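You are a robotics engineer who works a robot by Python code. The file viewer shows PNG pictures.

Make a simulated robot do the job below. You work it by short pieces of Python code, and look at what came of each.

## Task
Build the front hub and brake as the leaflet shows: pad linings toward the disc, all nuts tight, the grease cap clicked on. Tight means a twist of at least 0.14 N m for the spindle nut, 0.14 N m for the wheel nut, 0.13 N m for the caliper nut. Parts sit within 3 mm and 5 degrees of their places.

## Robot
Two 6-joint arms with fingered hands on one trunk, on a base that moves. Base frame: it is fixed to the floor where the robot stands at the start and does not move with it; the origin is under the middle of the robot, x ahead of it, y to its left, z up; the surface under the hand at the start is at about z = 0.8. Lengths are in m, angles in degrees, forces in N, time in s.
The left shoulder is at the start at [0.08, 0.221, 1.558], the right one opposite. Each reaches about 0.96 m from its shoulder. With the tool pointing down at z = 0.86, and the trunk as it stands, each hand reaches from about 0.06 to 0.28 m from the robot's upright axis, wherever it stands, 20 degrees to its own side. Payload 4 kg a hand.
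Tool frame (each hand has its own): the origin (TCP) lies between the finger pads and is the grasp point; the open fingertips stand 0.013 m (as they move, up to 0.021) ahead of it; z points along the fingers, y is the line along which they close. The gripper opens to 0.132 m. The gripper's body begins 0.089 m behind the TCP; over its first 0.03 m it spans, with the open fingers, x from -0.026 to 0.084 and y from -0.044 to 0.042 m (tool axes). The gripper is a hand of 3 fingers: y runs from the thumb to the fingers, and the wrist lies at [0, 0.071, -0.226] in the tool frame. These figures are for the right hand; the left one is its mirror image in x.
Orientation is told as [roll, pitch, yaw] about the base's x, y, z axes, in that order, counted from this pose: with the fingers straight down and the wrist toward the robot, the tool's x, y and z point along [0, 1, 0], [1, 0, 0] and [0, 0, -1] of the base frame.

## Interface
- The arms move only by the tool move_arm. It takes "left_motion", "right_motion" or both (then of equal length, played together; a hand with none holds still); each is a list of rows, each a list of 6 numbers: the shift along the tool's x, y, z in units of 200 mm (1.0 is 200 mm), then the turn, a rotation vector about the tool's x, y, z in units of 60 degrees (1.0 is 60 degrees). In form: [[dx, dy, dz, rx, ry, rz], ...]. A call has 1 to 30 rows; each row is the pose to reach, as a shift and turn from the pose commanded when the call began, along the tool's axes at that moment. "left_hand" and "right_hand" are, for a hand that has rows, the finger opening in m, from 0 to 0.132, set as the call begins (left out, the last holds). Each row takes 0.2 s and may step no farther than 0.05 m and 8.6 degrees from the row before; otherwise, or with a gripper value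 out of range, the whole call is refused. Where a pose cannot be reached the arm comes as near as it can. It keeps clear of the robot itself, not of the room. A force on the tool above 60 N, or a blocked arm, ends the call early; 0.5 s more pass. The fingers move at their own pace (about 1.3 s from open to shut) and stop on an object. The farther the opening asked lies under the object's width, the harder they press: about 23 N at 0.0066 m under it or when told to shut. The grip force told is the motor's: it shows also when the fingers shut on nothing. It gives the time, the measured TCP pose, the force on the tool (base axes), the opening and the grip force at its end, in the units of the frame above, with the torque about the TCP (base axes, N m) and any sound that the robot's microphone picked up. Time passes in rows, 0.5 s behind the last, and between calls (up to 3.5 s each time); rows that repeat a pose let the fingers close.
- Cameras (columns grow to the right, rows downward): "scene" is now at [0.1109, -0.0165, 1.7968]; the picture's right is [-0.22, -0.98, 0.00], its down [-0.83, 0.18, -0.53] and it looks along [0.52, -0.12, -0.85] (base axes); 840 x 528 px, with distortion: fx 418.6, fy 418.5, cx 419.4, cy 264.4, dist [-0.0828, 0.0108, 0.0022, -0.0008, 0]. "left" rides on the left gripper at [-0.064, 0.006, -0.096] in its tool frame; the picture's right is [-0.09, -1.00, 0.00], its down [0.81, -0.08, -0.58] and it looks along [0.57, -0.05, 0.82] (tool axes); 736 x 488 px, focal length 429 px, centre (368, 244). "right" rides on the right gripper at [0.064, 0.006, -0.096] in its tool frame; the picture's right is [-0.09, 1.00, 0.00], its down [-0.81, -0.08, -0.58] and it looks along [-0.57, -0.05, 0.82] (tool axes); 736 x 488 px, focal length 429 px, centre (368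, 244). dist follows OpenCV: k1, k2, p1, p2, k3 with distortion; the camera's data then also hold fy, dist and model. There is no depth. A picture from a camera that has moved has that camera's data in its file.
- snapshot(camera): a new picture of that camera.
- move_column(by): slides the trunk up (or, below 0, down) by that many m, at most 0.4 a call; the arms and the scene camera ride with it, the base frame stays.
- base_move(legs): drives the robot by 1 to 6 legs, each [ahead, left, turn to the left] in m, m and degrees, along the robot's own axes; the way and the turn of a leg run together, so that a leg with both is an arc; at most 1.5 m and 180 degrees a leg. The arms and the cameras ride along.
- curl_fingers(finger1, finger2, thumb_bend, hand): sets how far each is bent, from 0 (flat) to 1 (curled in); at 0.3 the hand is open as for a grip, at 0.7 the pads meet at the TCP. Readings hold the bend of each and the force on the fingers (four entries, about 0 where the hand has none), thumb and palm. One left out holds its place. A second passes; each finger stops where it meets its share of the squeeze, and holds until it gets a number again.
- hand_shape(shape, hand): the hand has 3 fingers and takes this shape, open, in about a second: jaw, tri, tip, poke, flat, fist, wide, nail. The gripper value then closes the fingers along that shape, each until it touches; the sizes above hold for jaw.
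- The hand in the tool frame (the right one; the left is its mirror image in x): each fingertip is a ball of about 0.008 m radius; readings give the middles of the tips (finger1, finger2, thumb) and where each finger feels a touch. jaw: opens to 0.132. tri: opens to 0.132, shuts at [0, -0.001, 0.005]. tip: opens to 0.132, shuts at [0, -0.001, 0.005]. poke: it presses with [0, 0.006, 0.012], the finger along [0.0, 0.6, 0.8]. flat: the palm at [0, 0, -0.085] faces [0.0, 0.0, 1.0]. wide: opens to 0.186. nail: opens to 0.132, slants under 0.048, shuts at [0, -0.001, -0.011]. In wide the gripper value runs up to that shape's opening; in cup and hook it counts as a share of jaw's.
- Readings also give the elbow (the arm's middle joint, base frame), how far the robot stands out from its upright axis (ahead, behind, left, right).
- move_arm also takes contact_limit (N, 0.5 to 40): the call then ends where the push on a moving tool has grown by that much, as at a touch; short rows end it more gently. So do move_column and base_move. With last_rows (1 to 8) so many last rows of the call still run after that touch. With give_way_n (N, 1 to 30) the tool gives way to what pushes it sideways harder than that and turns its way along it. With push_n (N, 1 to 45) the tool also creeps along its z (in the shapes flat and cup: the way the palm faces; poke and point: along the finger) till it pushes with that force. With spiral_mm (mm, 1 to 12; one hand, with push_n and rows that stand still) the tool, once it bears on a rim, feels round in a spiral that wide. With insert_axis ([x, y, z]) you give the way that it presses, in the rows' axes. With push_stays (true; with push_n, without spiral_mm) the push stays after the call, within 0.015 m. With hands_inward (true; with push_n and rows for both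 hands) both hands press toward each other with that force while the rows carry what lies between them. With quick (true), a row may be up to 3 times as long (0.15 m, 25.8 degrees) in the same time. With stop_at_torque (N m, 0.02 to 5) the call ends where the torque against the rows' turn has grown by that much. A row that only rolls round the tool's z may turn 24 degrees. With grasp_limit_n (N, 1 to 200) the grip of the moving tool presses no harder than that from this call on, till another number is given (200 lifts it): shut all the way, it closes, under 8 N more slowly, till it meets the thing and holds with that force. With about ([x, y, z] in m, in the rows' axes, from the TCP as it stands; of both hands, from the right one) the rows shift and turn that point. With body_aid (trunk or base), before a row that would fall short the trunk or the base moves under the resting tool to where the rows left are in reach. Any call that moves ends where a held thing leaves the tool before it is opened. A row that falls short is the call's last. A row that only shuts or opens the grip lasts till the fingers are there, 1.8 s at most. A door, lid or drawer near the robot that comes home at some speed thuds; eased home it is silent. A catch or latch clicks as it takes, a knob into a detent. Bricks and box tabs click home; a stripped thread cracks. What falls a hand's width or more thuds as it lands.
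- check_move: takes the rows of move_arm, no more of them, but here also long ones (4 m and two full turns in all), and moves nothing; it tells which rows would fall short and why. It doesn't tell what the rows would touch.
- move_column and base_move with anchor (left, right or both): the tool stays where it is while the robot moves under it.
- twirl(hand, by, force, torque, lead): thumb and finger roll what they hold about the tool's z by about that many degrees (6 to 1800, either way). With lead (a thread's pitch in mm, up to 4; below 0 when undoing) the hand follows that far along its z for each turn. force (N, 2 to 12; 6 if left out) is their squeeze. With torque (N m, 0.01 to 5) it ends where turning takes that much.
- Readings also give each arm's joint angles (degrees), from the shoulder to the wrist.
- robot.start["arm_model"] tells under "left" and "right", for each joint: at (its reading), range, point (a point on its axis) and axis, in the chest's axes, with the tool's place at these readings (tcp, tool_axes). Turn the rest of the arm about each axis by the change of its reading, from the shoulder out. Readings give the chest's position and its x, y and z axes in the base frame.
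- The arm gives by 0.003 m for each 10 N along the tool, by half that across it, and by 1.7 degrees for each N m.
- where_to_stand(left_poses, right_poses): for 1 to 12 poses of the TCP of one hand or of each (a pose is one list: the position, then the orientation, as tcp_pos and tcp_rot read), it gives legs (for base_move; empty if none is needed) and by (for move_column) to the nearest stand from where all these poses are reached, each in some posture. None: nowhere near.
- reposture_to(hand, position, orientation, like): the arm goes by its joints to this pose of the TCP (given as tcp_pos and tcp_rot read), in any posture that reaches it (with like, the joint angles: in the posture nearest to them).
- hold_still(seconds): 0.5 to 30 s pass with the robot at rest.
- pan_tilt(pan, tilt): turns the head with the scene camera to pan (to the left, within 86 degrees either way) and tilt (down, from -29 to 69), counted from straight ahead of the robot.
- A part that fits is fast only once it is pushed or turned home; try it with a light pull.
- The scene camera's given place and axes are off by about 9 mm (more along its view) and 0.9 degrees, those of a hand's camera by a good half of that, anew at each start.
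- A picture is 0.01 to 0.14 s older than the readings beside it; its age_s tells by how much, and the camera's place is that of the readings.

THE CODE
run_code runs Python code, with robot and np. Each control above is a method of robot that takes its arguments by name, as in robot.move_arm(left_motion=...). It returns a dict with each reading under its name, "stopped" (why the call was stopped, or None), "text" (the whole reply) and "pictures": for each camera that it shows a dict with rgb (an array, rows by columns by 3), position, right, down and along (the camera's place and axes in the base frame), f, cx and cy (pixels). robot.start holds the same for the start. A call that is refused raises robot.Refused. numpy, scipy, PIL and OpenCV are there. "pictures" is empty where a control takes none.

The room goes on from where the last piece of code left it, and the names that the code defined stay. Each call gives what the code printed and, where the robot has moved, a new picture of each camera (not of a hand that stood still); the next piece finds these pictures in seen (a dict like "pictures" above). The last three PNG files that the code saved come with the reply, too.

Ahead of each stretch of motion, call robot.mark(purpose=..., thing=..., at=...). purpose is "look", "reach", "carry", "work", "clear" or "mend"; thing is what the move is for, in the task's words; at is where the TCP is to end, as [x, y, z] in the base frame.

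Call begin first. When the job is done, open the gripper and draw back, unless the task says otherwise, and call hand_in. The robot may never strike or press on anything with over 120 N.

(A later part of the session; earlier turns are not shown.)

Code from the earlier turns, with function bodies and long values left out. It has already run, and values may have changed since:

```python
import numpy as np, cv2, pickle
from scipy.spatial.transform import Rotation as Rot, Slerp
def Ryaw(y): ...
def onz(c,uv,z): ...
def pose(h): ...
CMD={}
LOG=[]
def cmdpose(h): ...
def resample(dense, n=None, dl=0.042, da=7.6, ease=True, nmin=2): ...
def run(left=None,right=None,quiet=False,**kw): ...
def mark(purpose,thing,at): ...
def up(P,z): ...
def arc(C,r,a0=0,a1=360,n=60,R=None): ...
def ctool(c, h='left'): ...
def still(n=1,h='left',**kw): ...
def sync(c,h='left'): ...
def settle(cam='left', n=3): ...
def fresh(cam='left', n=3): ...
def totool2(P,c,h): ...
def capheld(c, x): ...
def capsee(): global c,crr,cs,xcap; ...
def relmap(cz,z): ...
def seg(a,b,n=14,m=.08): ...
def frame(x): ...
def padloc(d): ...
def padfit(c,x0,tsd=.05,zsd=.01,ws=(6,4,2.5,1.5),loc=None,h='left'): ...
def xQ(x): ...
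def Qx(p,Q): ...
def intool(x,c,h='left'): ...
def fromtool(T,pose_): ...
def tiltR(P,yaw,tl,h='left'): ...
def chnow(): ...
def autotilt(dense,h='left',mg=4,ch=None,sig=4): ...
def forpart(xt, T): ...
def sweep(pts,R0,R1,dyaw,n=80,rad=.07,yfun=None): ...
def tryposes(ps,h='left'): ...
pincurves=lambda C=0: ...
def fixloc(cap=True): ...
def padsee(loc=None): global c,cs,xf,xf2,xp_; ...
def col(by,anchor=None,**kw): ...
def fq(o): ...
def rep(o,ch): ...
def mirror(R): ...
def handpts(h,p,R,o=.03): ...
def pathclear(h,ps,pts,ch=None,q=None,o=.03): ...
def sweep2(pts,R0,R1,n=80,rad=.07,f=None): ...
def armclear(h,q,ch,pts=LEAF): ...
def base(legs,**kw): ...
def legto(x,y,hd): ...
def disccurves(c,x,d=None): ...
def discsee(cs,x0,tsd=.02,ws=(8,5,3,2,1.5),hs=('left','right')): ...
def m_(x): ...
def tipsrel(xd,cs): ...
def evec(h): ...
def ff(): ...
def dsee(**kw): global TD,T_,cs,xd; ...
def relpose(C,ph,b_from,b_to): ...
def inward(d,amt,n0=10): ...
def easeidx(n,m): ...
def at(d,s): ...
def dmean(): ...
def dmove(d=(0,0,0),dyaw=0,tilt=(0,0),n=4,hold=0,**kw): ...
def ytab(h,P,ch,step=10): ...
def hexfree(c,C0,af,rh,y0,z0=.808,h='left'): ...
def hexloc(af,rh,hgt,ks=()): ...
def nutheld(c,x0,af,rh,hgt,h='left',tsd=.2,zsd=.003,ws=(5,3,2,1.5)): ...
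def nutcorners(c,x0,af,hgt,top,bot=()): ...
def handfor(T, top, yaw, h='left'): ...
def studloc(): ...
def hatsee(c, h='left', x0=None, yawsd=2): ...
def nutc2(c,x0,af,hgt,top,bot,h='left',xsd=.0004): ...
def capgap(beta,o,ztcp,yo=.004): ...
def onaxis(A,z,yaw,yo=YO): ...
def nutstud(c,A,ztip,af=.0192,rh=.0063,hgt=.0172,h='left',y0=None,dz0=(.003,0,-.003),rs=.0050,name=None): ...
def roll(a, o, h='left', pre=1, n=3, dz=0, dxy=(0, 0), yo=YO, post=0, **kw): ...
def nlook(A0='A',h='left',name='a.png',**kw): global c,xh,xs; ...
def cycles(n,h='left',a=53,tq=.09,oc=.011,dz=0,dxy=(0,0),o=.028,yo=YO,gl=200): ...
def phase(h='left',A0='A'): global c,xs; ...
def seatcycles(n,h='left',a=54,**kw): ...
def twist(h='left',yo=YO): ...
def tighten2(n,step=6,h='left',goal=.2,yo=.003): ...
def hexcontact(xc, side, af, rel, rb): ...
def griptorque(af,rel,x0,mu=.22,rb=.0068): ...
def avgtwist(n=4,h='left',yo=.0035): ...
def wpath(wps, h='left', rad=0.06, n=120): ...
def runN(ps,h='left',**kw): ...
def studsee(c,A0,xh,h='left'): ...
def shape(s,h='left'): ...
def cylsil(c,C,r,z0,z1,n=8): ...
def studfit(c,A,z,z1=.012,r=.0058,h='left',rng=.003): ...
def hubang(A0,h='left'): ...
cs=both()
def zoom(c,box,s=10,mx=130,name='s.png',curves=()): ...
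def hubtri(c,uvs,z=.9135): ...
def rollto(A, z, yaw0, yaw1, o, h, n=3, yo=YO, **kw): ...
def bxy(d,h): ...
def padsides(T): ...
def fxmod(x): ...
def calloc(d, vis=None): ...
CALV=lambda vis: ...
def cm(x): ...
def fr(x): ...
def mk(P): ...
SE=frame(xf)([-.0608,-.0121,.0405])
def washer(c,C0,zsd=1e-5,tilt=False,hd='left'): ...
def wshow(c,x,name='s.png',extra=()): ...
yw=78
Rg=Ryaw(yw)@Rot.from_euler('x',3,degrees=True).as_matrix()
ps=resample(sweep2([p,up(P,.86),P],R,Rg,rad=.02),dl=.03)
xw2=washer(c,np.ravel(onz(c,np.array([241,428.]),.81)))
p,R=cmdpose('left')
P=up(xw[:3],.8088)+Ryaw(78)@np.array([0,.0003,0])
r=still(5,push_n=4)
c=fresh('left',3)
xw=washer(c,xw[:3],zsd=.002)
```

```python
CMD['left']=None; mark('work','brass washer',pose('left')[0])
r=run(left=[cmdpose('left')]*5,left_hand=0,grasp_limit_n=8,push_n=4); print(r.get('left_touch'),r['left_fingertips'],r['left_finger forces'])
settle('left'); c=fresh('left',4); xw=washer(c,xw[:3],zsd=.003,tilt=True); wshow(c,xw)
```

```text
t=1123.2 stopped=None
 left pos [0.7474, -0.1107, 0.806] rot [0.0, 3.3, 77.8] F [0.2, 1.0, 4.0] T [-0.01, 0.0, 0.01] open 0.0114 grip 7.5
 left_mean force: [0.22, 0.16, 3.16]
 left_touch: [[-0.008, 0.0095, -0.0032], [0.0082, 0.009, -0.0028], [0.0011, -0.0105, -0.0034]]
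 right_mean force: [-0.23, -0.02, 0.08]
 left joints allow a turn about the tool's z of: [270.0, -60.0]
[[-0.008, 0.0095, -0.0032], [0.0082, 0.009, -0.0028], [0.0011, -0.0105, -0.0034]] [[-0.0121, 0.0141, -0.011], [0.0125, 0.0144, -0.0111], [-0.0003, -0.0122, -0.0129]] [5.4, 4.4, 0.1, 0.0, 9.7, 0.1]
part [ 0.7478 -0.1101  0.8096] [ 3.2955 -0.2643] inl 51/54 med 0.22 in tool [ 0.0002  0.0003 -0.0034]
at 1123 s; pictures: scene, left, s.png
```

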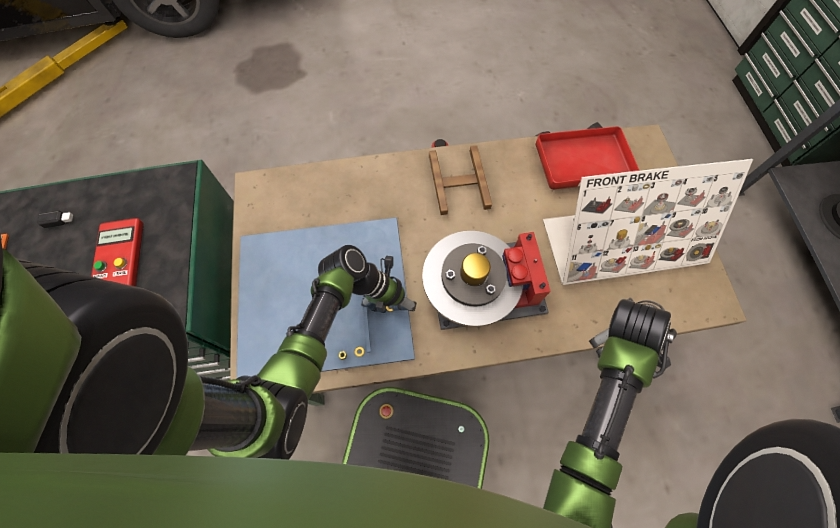

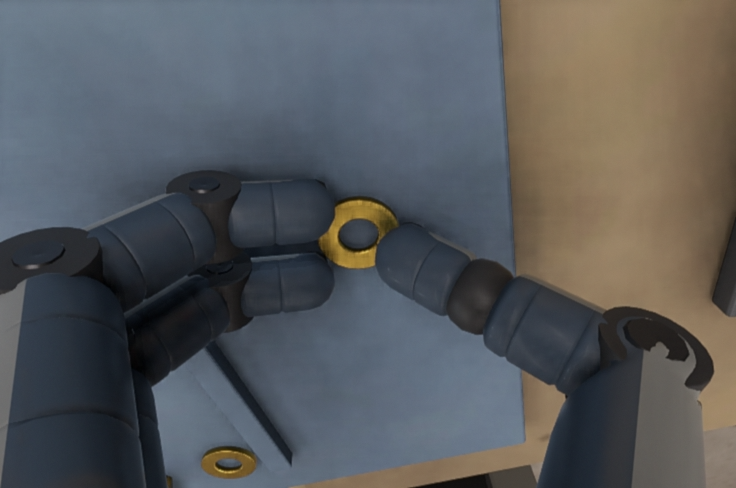

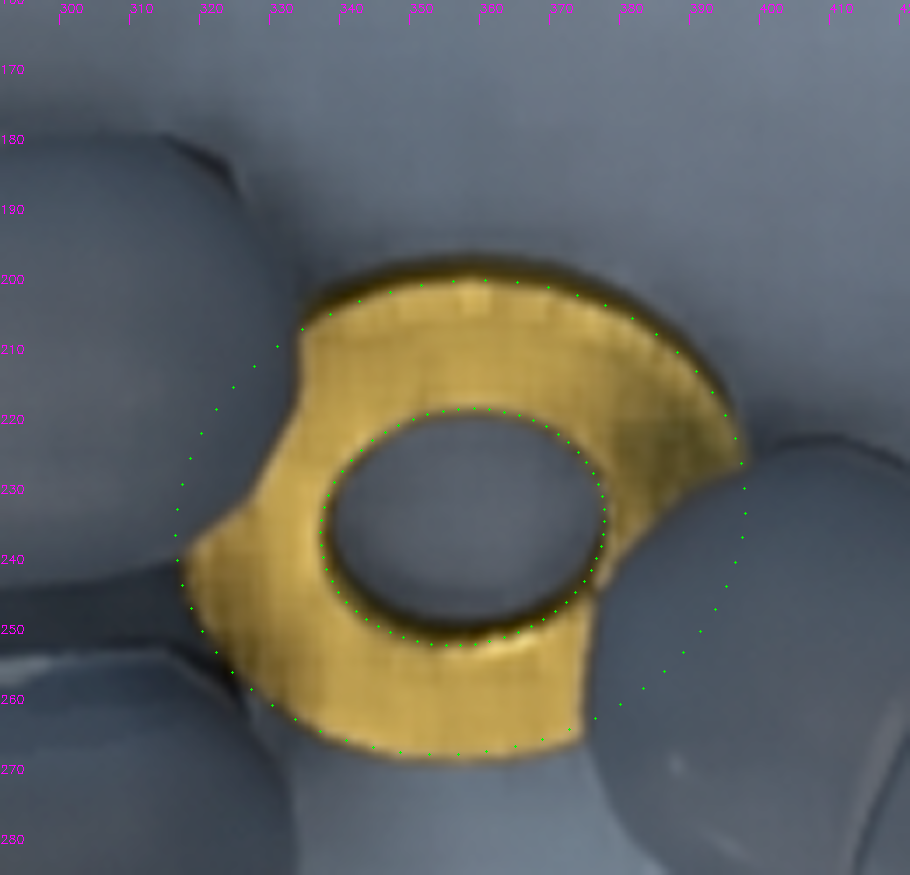

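```python
CMD['left']=None; p,R=cmdpose('left')
mark('carry','brass washer',up(SE,.912))
r=run(left=[(p+np.array([0,0,d]),R) for d in(.004,.009,.014,.018)]); print(r.get('left_touch'),r['left_fingertips'],r['left_finger forces'])
settle('left'); c=fresh('left',4); cs['left']=c; p,R=ctool(c,'left')
xw=washer(c,p+R@np.array([0,0,-.0035]),zsd=.003,tilt=True); wshow(c,xw)
n=R.T@Rot.from_rotvec([xw[3],xw[4],0]).as_matrix()[:,2]; print('normal in tool',np.degrees(n[:2]))
```

```text
!! off from commanded left [ 0.0004  0.     -0.0036] 0.09999999999999992
t=1124.4 stopped=None
 left pos [0.7478, -0.1107, 0.8204] rot [0.1, 3.3, 77.8] F [0.0, -0.9, 0.1] T [-0.03, 0.0, 0.01] open 0.0115 grip 8.7
 left_touch: [[-0.0069, 0.0089, -0.0033], [0.0066, 0.0079, -0.003], [0.0015, -0.0117, -0.0023]]
 left joints allow a turn about the tool's z of: [270.0, -70.0]
[[-0.0069, 0.0089, -0.0033], [0.0066, 0.0079, -0.003], [0.0015, -0.0117, -0.0023]] [[-0.0121, 0.0141, -0.011], [0.0125, 0.0144, -0.0111], [-0.0001, -0.0132, -0.012]] [4.0, 3.8, 0.1, 0.1, 7.8, 0.1]
part [ 0.7492 -0.1102  0.8262] [1.8208 0.4728] inl 50/57 med 0.23 in tool [-0.0005  0.0004 -0.0045]
normal in tool [-0.8504 -4.9112]
at 1124 s; pictures: scene, left, s.png
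```

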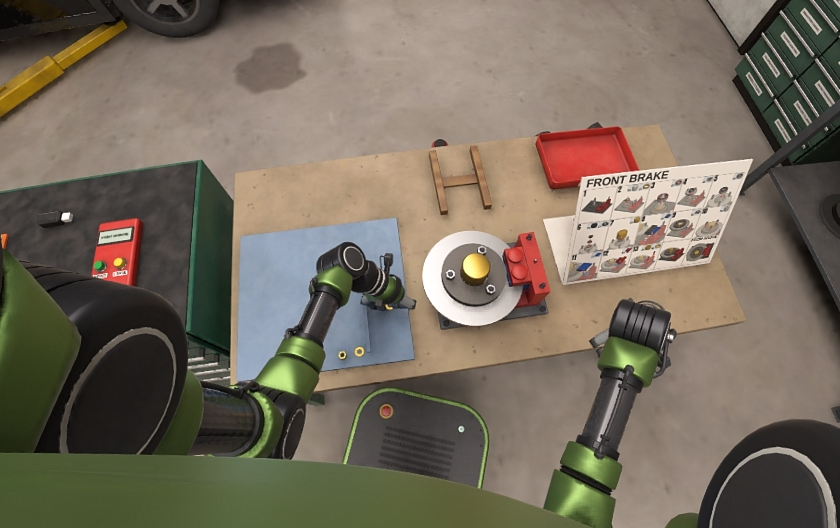

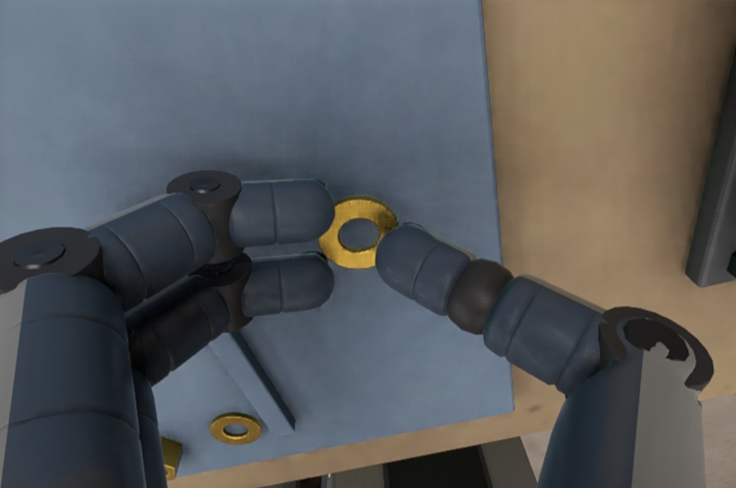

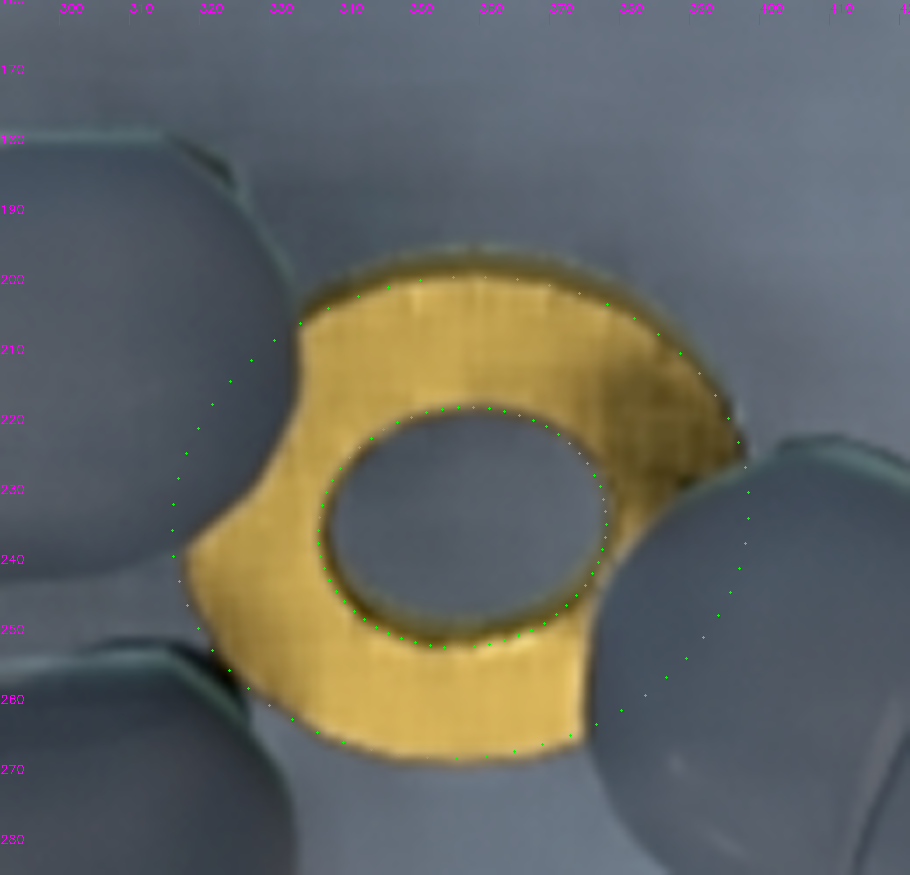

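```python
tw=totool2(xw[:3],c,'left'); sync(c,'left'); p,R=cmdpose('left'); Rt=Rot.from_euler('x',4,degrees=True).as_matrix()
dn=wpath([(p,77.8),([.738,-.15,.87],79),([.722,-.205,.892],82),([.710,-.255,.893],85)],rad=.04); dn=[(P,Rk@Rt) for P,Rk in dn]
ps=resample(dn,dl=.02); ok=tryposes(ps,'left')
if ok:
    r=run(left=ps); print(r.get('left_touch'),r['left_fingertips'],r['left_finger forces'])
    settle('left'); c=fresh('left',4); cs['left']=c; p,R=ctool(c,'left')
    xw=washer(c,p+R@tw,zsd=.003,tilt=True); wshow(c,xw)
```

```text
10 {'err': np.float64(0.0), 'margin': np.float64(40.1), 'jump': np.float64(4.3), 'elbow': 79, 'q': array([-27.,  -9.,   0.,  90.,  41., -59., 112.])} every row is in reach left fingertips at the last pose, as now bent (base frame): [[0.723, -0.241, 0.903], [0.699, -0.239, 0.903], [0.709, -0.267, 0.906]]
t=1126.8 stopped=None
 left pos [0.7105, -0.2549, 0.8932] rot [0.2, 3.8, 85.0] F [0.5, -0.6, -0.8] T [-0.01, 0.01, 0.0] open 0.0114 grip 7.7
 left_touch: [[-0.0063, 0.0084, -0.0034], [0.0074, 0.0086, -0.0033], [0.0018, -0.0105, -0.0029]]
 left joints allow a turn about the tool's z of: [100.0, -40.0]
[[-0.0063, 0.0084, -0.0034], [0.0074, 0.0086, -0.0033], [0.0018, -0.0105, -0.0029]] [[-0.0121, 0.0141, -0.011], [0.0125, 0.0144, -0.0111], [-0.0001, -0.0132, -0.012]] [4.0, 3.9, 0.0, 0.1, 7.4, 0.0]
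part [ 0.7114 -0.254   0.9002] [-0.2704 -1.0678] inl 53/57 med 0.18 in tool [-0.002   0.0004 -0.0066]
at 1127 s; pictures: scene, left, s.png
```

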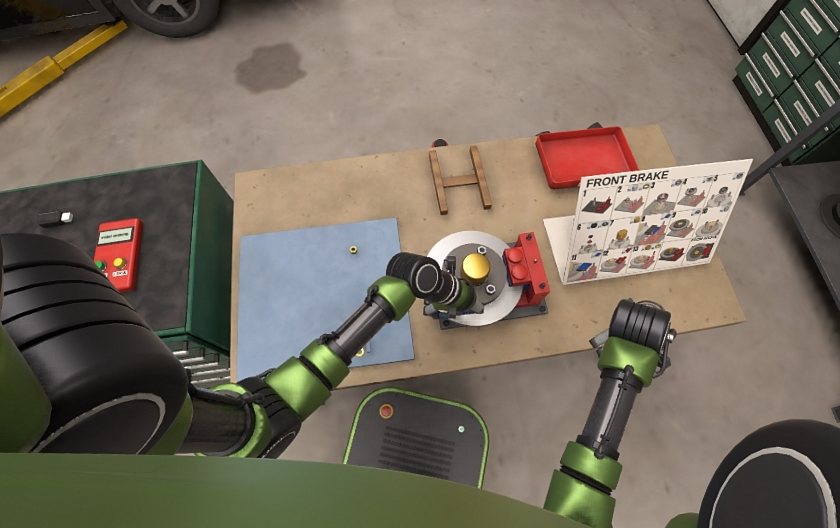

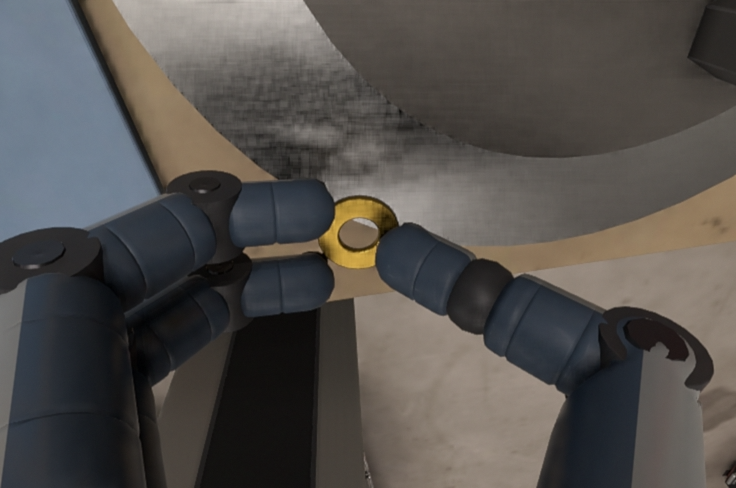

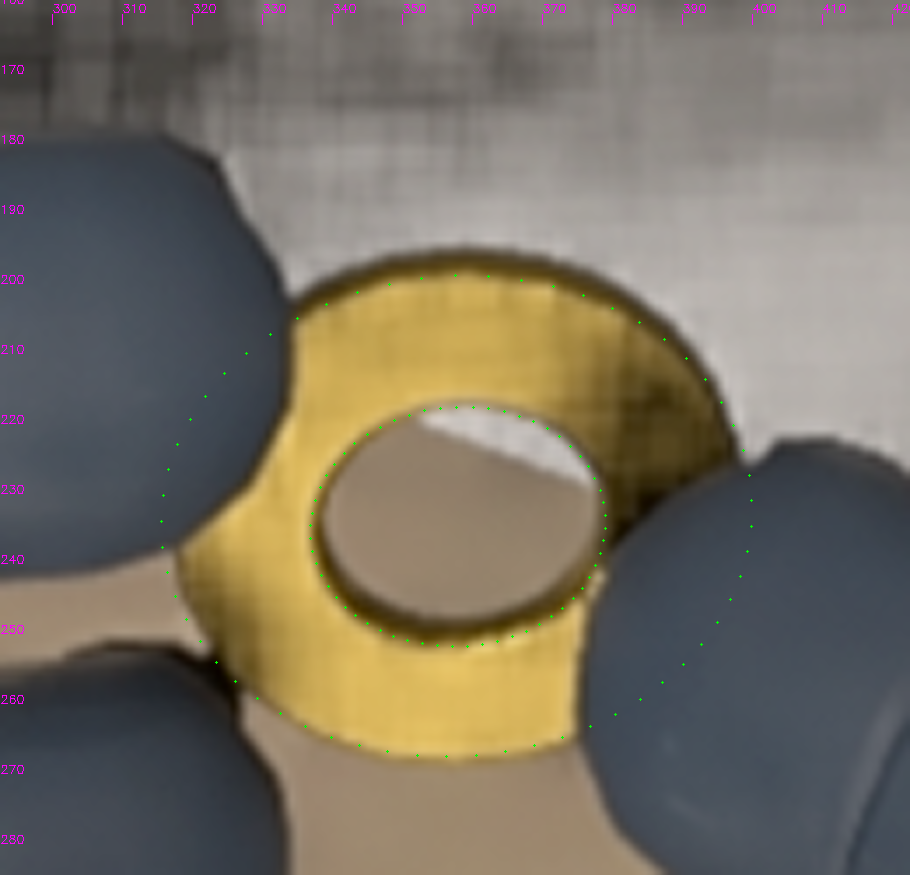

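```python
tw=np.array([-.0003,.0004,-.004]); sync(c,'left'); p,R=cmdpose('left'); yE=90
Ph=up(SE,.9385)-Ryaw(yE)@Rt@tw
dn=wpath([(p,85),([.707,-.31,.90],86),([.727,-.385,.932],88),(up(Ph,.942)+[-.008,.018,0],yE),(Ph,yE)],rad=.03); dn=[(P,Rk@Rt) for P,Rk in dn]
ps=resample(dn,dl=.02); ok=tryposes(ps+[(up(Ph,.908),Ryaw(yE)@Rt)],'left')
if ok:
    r=run(left=ps); print(r.get('left_touch'),r['left_finger forces'])
    settle('left'); c=fresh('left',4); cs['left']=c; p,R=ctool(c,'left')
    xw=washer(c,p+R@tw,zsd=1e-5,tilt=True); wshow(c,xw,extra=[arc(up(xw[:3],.9275),.0042),arc(up(xw[:3],.91),.0056)])
```

```text
14 {'err': np.float64(0.0), 'margin': np.float64(39.8), 'jump': np.float64(7.0), 'elbow': 55, 'q': array([-42.,  22.,   0.,  55.,  35., -44., 127.])} every row is in reach left fingertips at the last pose, as now bent (base frame): [[0.776, -0.445, 0.919], [0.752, -0.445, 0.919], [0.764, -0.471, 0.922]]
t=1130.6 stopped=None
 left pos [0.7648, -0.4592, 0.936] rot [-0.3, 4.3, 89.7] F [-0.3, 0.0, 0.2] T [-0.04, 0.01, -0.02] open 0.0114 grip 8.6
 left_touch: [[-0.007, 0.0086, -0.0031], [0.0071, 0.0077, -0.0027], [0.0014, -0.011, -0.003]]
 left joints allow a turn about the tool's z of: [80.0, -20.0]
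[[-0.007, 0.0086, -0.0031], [0.0071, 0.0077, -0.0027], [0.0014, -0.011, -0.003]] [3.9, 3.6, 0.1, 0.0, 6.8, 0.1]
part [ 0.7645 -0.4574  0.9395] [4.3291 0.6513] inl 48/58 med 0.18 in tool [-0.0003  0.0003 -0.004 ]
at 1131 s; pictures: scene, left, s.png
```

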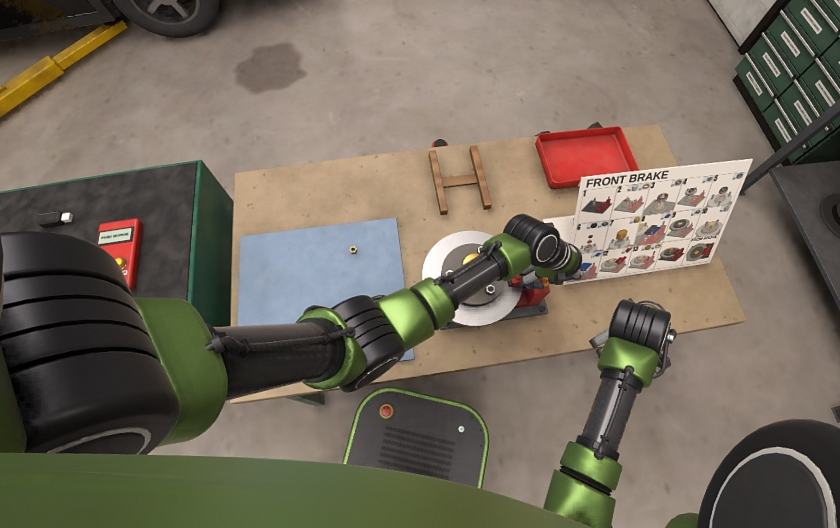

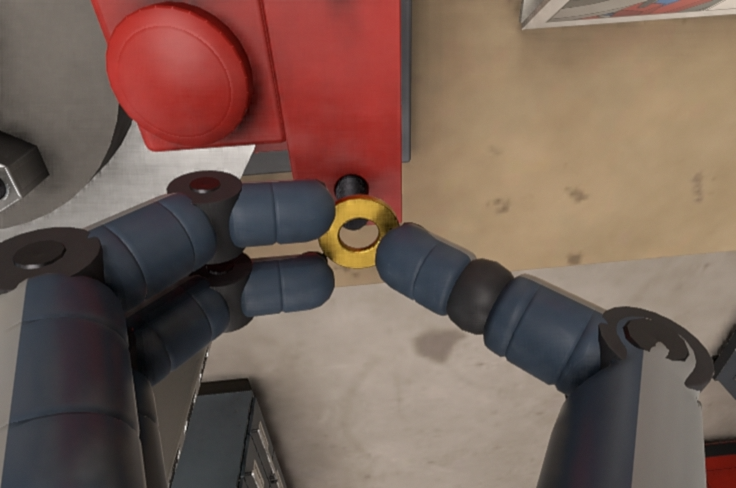

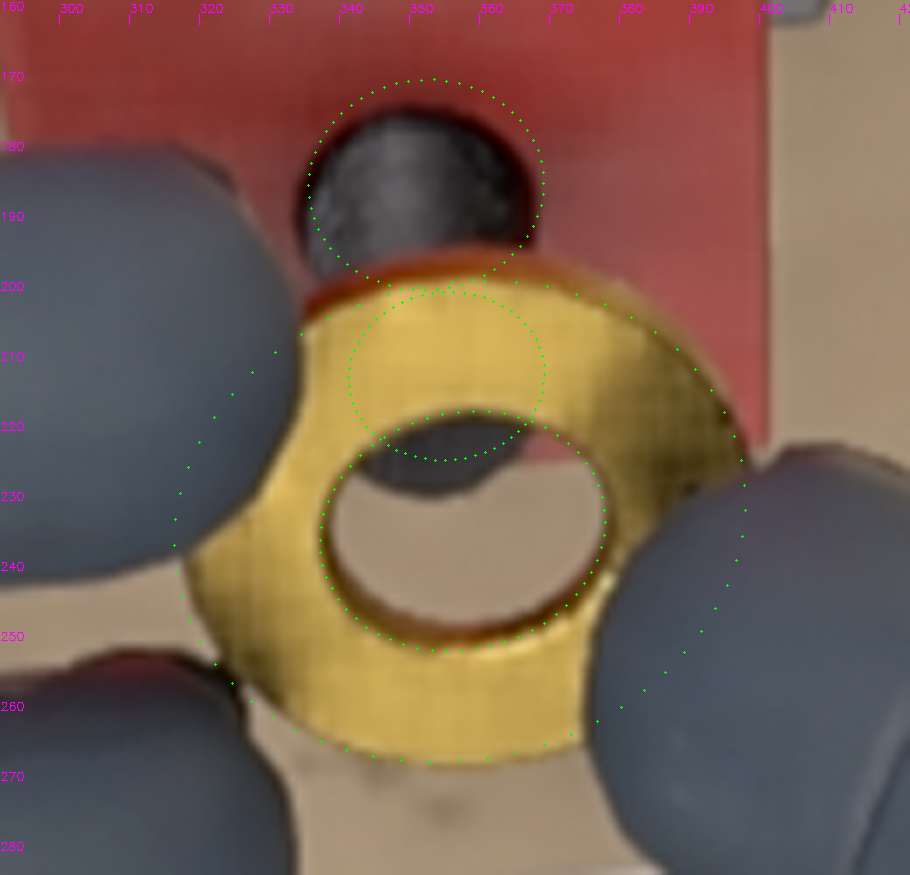

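```python
sync(c,'left'); p,R=cmdpose('left'); d=Ryaw(yE)@np.array([.0013,.0006,0])
r=run(left=[(p+d*s+np.array([0,0,-.0065*s]),R) for s in(.5,.9,1)])
settle('left'); c=fresh('left',5); cs['left']=c; p,R=ctool(c,'left')
xw=washer(c,p+R@tw,zsd=1e-5,tilt=True); wshow(c,xw,extra=[arc(up(xw[:3],.9275),.0044),arc(up(xw[:3],.91),.0056)])
cr=fresh('right',4); zoom(cr,(410,390,530,488),8,mx=220,name='b.png')
```

```text
t=1131.5 stopped=None
 left pos [0.7629, -0.4589, 0.9278] rot [-0.3, 4.3, 89.7] F [0.8, -0.4, 0.0] T [0.05, 0.01, 0.02] open 0.0114 grip 7.8
 left_touch: [[-0.0073, 0.0088, -0.0041], [0.0067, 0.0072, -0.0038], [0.002, -0.0119, -0.0023]]
 left joints allow a turn about the tool's z of: [80.0, -20.0]
part [ 0.7624 -0.4594  0.9333] [ 2.0201 -1.316 ] inl 60/67 med 0.19 in tool [-0.0002 -0.0002 -0.004 ]
at 1132 s; pictures: scene, left, s.png, b.png
```

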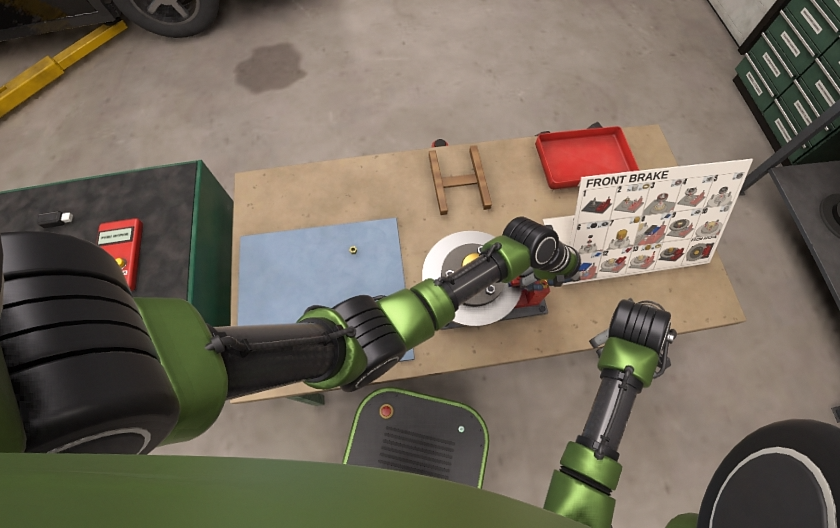

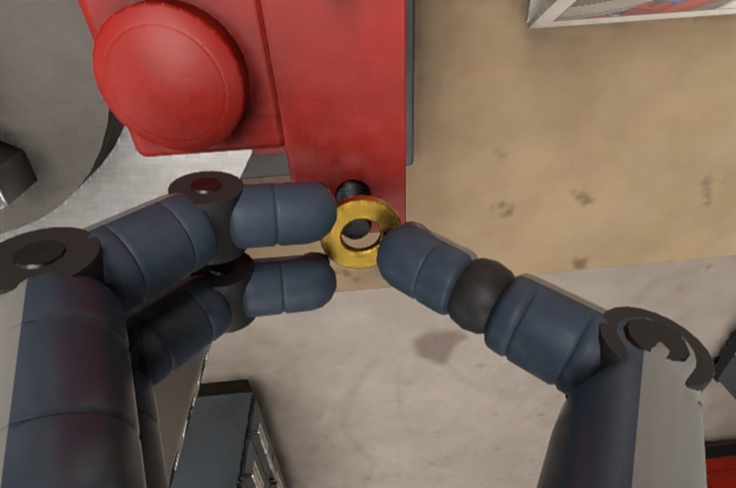

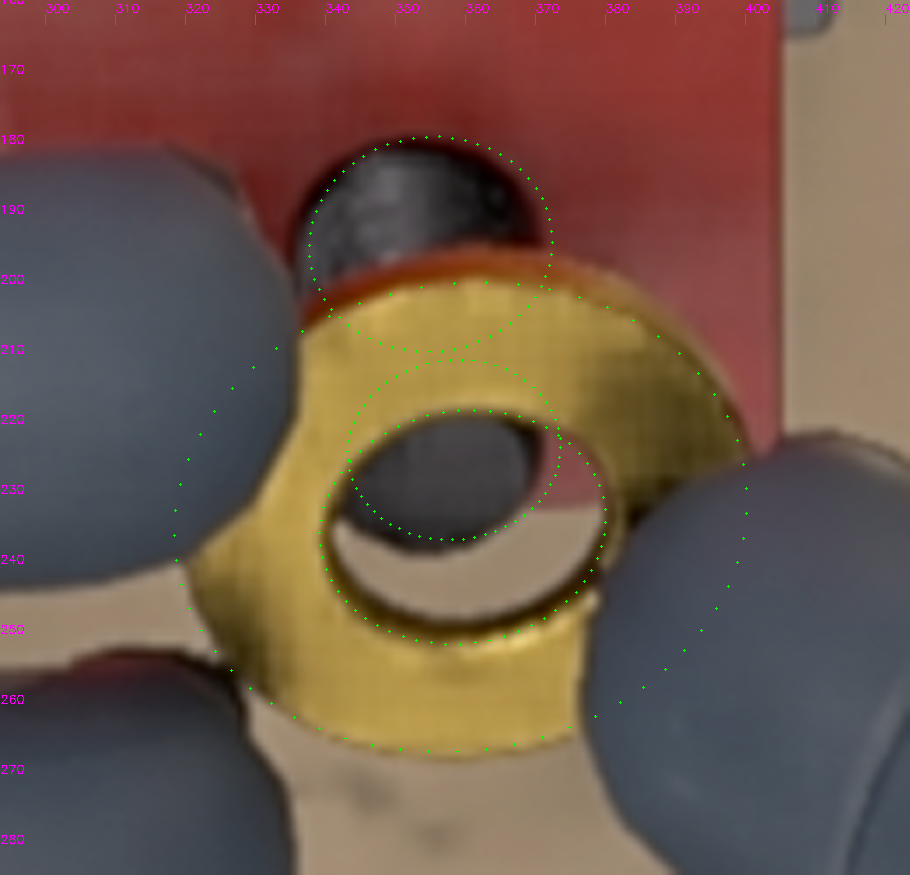

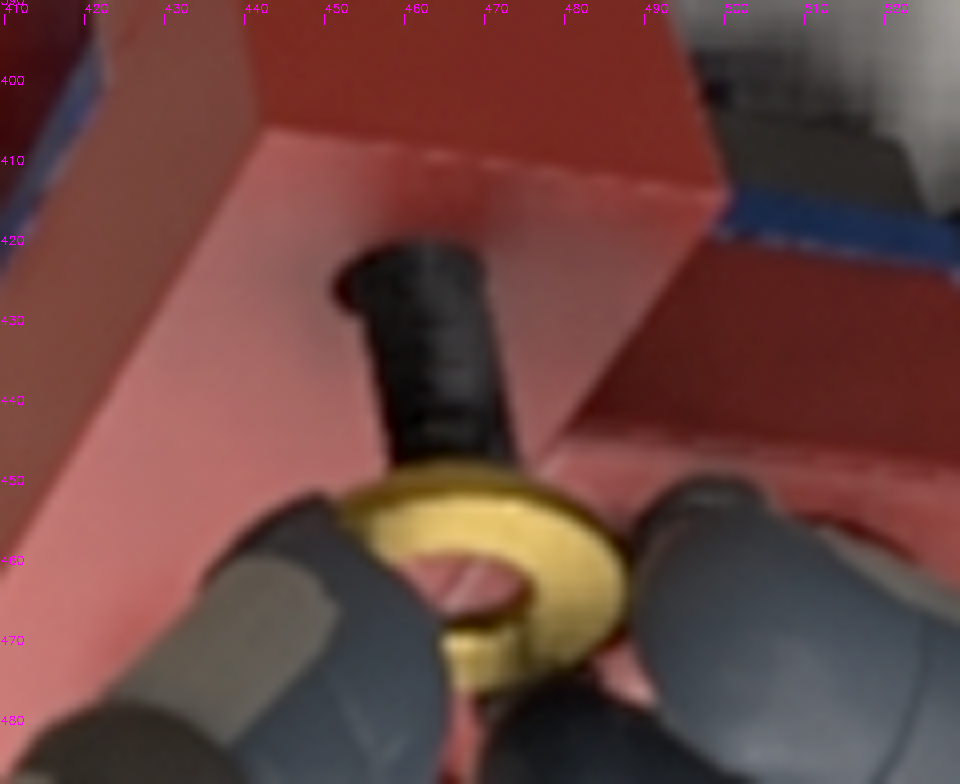

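```python
sync(c,'left'); p,R=cmdpose('left'); d=Ryaw(yE)@np.array([.0003,.0007,0])
r=run(left=[(p+d+np.array([0,0,-z]),R) for z in(.001,.003,.005,.007,.009,.0115)],contact_limit=2); print(r.get('left_touch'))
settle('left'); c=fresh('left',4); cs['left']=c; p,R=ctool(c,'left')
xw=washer(c,p+R@tw,zsd=1e-5,tilt=True); wshow(c,xw,extra=[arc(up(xw[:3],.9275),.0044)])
cr=fresh('right',4); zoom(cr,(410,390,530,488),8,mx=220,name='b.png')
```

```text
t=1133.0 stopped=stopped in row 5 (left hand): the force on the tool changed by as much as was asked; the commanded pose now lies on the row's line, as far along as the tool got
 left pos [0.7629, -0.4571, 0.9238] rot [-0.3, 4.3, 89.7] F [-0.3, 0.8, -0.9] T [-0.01, 0.0, 0.02] open 0.0109 grip 7.8
 left_touch: [[-0.0069, 0.0079, -0.0041], [0.0082, 0.0074, -0.0062], [-0.0011, -0.0112, -0.0019]]
 left joints allow a turn about the tool's z of: [80.0, -20.0]
 stopped in row 5 (left hand): the force on the tool changed by as much as was asked; the commanded pose now lies on the row's line, as far along as the tool got
[[-0.0069, 0.0079, -0.0041], [0.0082, 0.0074, -0.0062], [-0.0011, -0.0112, -0.0019]]
part [ 0.7616 -0.4588  0.9295] [-0.0715  4.3696] inl 37/55 med 0.40 in tool [ 0.0014 -0.0007 -0.0039]
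at 1133 s; pictures: scene, left, s.png, b.png
```

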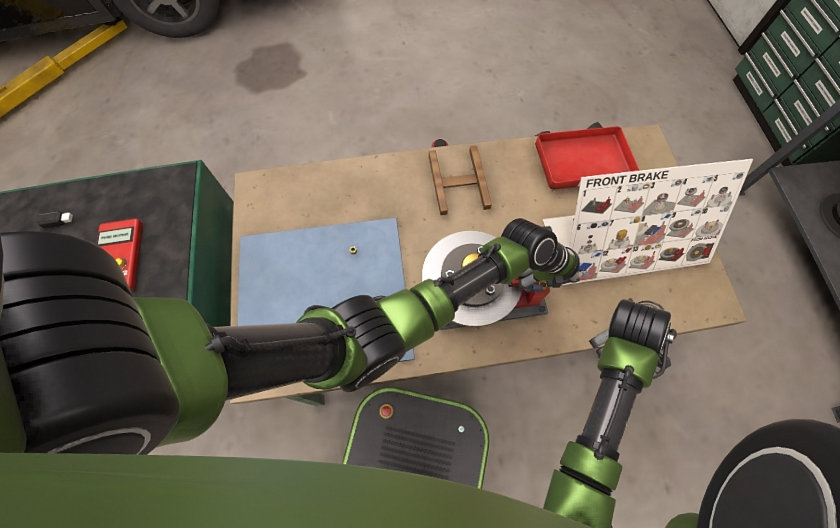

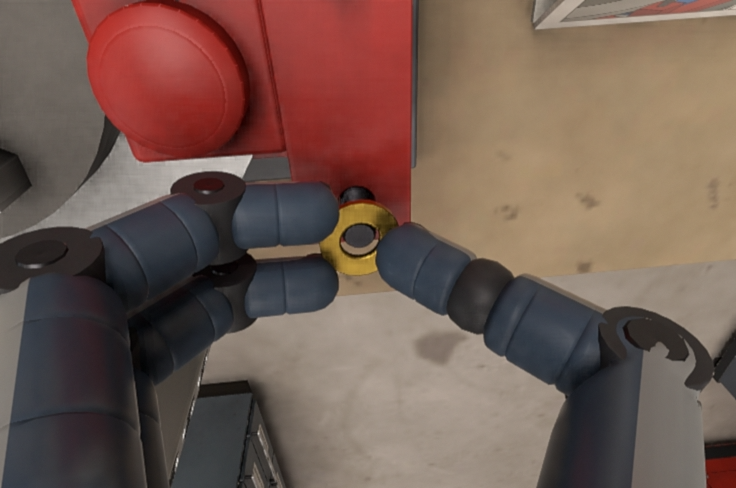

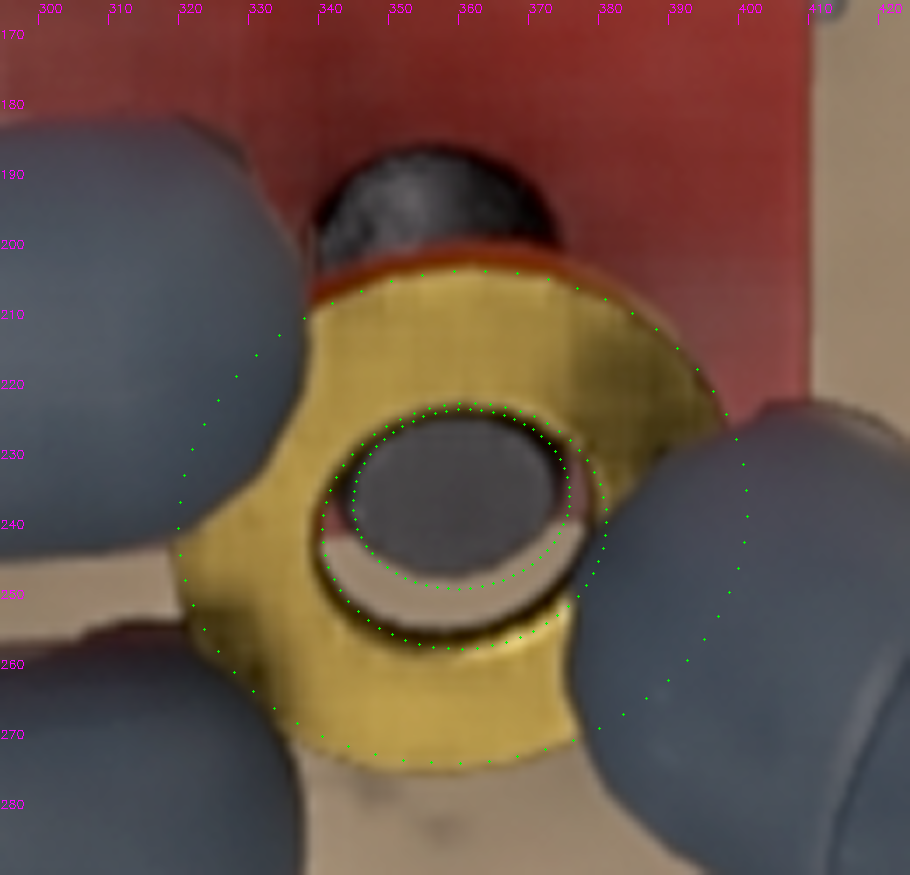

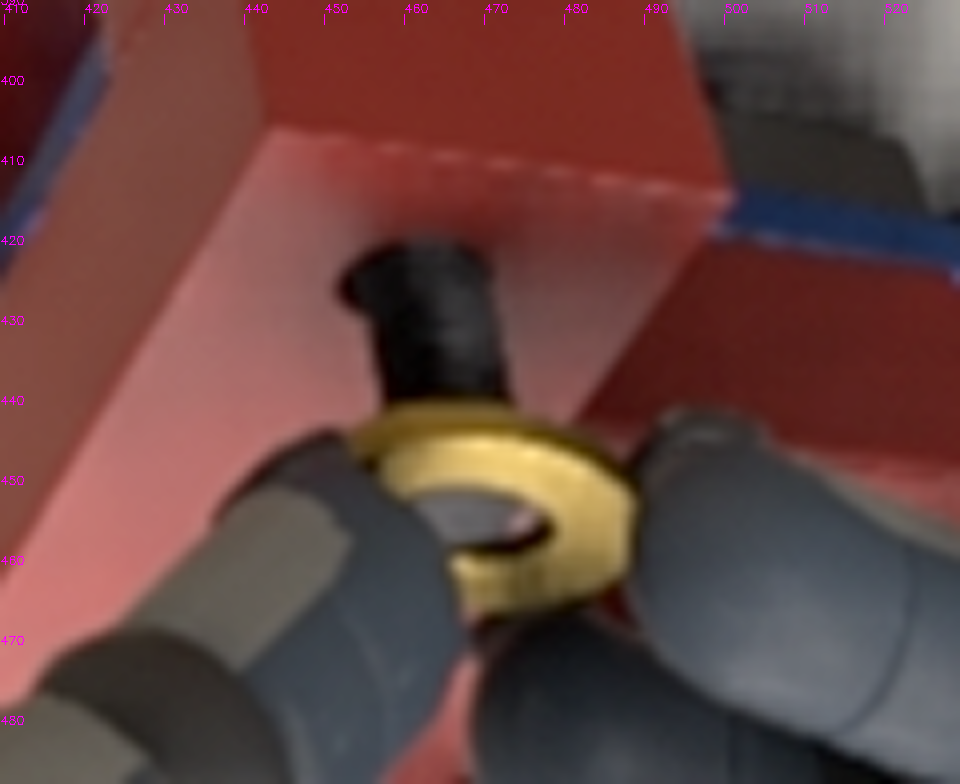

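```python
CMD['left']=None; sync(c,'left'); p,R=cmdpose('left'); d=Ryaw(yE)@np.array([-.0002,0,0])
r=run(left=[(p+d+np.array([0,0,-z]),R) for z in(.0015,.003,.0045,.006,.007)],contact_limit=2); print(r.get('left_touch'))
settle('left'); c=fresh('left',4); cs['left']=c; p,R=ctool(c,'left')
xw=washer(c,p+R@tw,zsd=1e-5,tilt=True); wshow(c,xw)
cr=fresh('right',4); zoom(cr,(410,390,530,488),8,mx=220,name='b.png')
```

```text
t=1134.5 stopped=None
 left pos [0.7618, -0.458, 0.9174] rot [-0.3, 4.3, 89.7] F [0.6, -0.2, 1.2] T [0.0, 0.0, 0.01] open 0.0109 grip 8.4
 left_touch: [[-0.0069, 0.0078, -0.0039], [0.0074, 0.0076, -0.0055], [-0.0009, -0.0111, -0.0019]]
 left joints allow a turn about the tool's z of: [70.0, -20.0]
[[-0.0069, 0.0078, -0.0039], [0.0074, 0.0076, -0.0055], [-0.0009, -0.0111, -0.0019]]
part [ 0.7609 -0.4574  0.9219] [5.2017 6.2624] inl 38/43 med 0.16 in tool [ 0.0015 -0.0001 -0.004 ]
at 1134 s; pictures: scene, left, s.png, b.png
```

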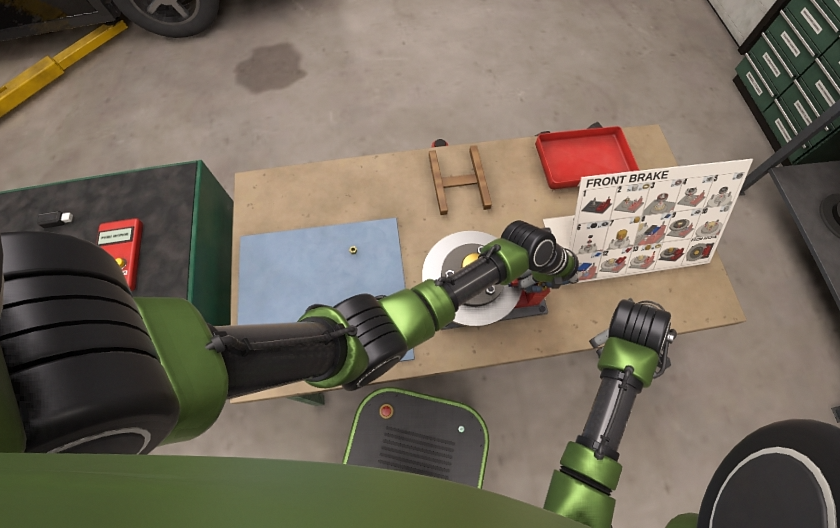

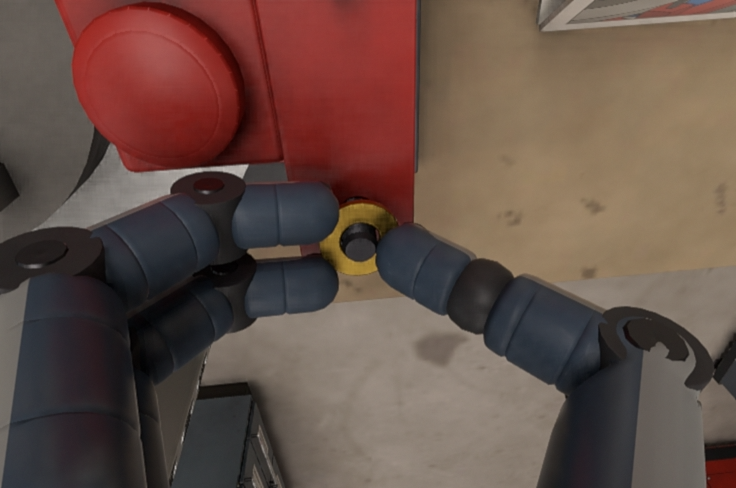

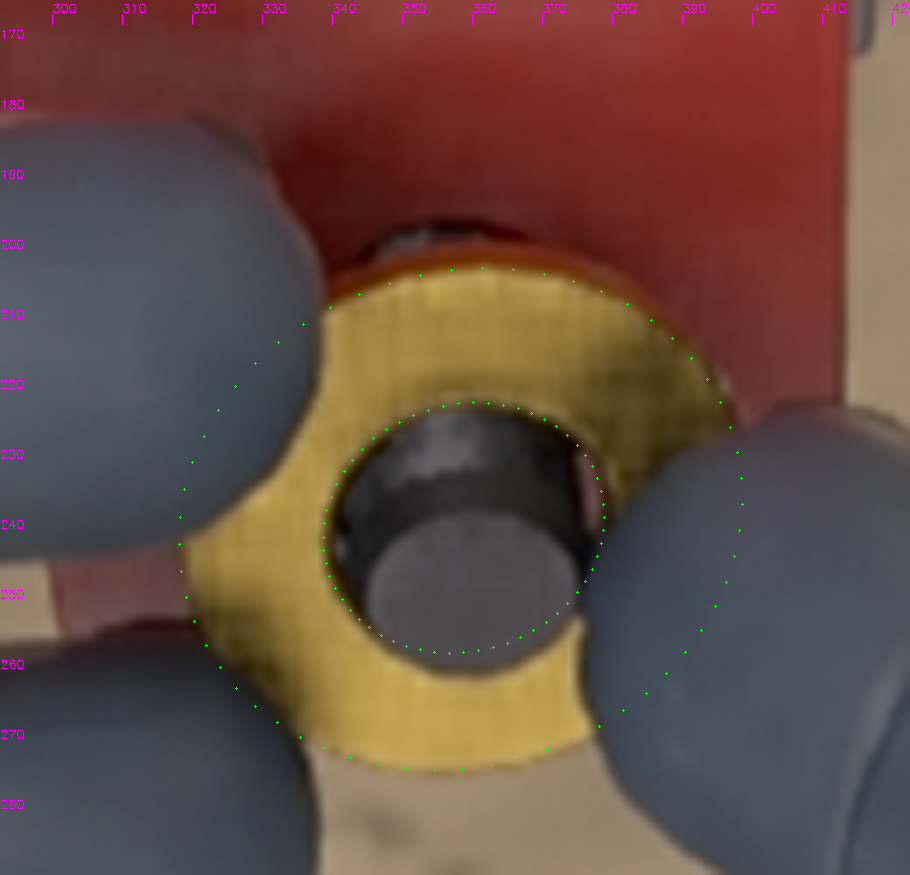

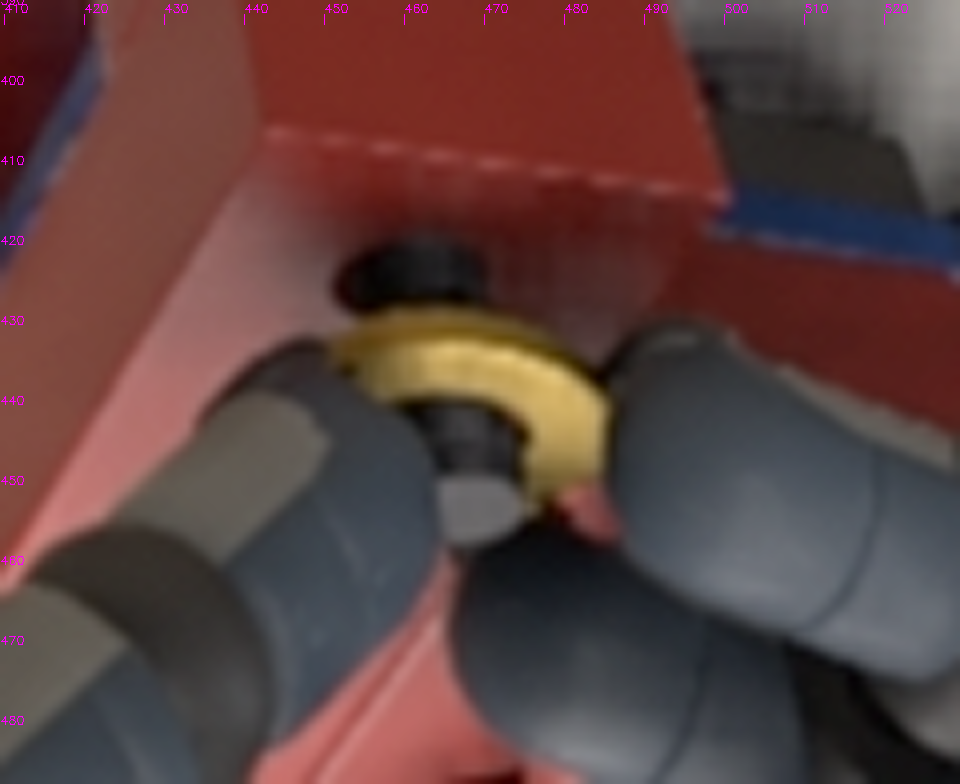

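```python
p,R=cmdpose('left'); mark('clear','brass washer',p+[0,0,.03])
r=run(left=[(p+np.array([0,0,d]),R) for d in(0,0,.004,.014,.026,.032)],left_hand=.031); print(r.get('heard'))
settle('left'); c=fresh('left',4); cs['left']=c
xwE=washer(c,np.r_[.7615,-.4578,.912],zsd=.003,tilt=True); wshow(c,xwE)
cr=fresh('right',4); zoom(cr,(410,390,530,488),8,mx=220,name='b.png')
W2=xw2[:3].copy(); p,R=cmdpose('left'); yw=27; Rt3=Rot.from_euler('x',3.2,degrees=True).as_matrix()
dn=wpath([(p,90),([.725,-.37,.955],86),([.685,-.2,.925],65),(up(W2,.855)+[.008,-.03,0],yw+3),(up(W2,.826),yw)],rad=.05); dn=[(P,Rk@Rt3) for P,Rk in dn]
ps=resample(dn); ok=tryposes(ps+[(up(W2,.805),Ryaw(yw)@Rt3)],'left')
```

```text
t=1137.0 stopped=None
 left pos [0.7624, -0.459, 0.9498] rot [-0.3, 4.3, 89.7] F [-0.6, 0.2, 0.0] T [-0.01, 0.01, 0.0] open 0.0309 grip 0.1
 left joints allow a turn about the tool's z of: [100.0, -20.0]
None
part [ 0.7607 -0.4562  0.9122] [-1.7441  1.2085] inl 95/109 med 0.16 in tool [0.0015 0.0044 0.038 ]
15 {'err': np.float64(0.0), 'margin': np.float64(10.1), 'jump': np.float64(11.2), 'elbow': 72, 'q': array([   5.,  -15.,    0.,   80.,   24., -101.,   33.])} every row is in reach left fingertips at the last pose, as now bent (base frame): [[0.661, -0.038, 0.814], [0.65, -0.017, 0.814], [0.614, -0.049, 0.818]]
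at 1137 s; pictures: scene, left, s.png, b.png
```

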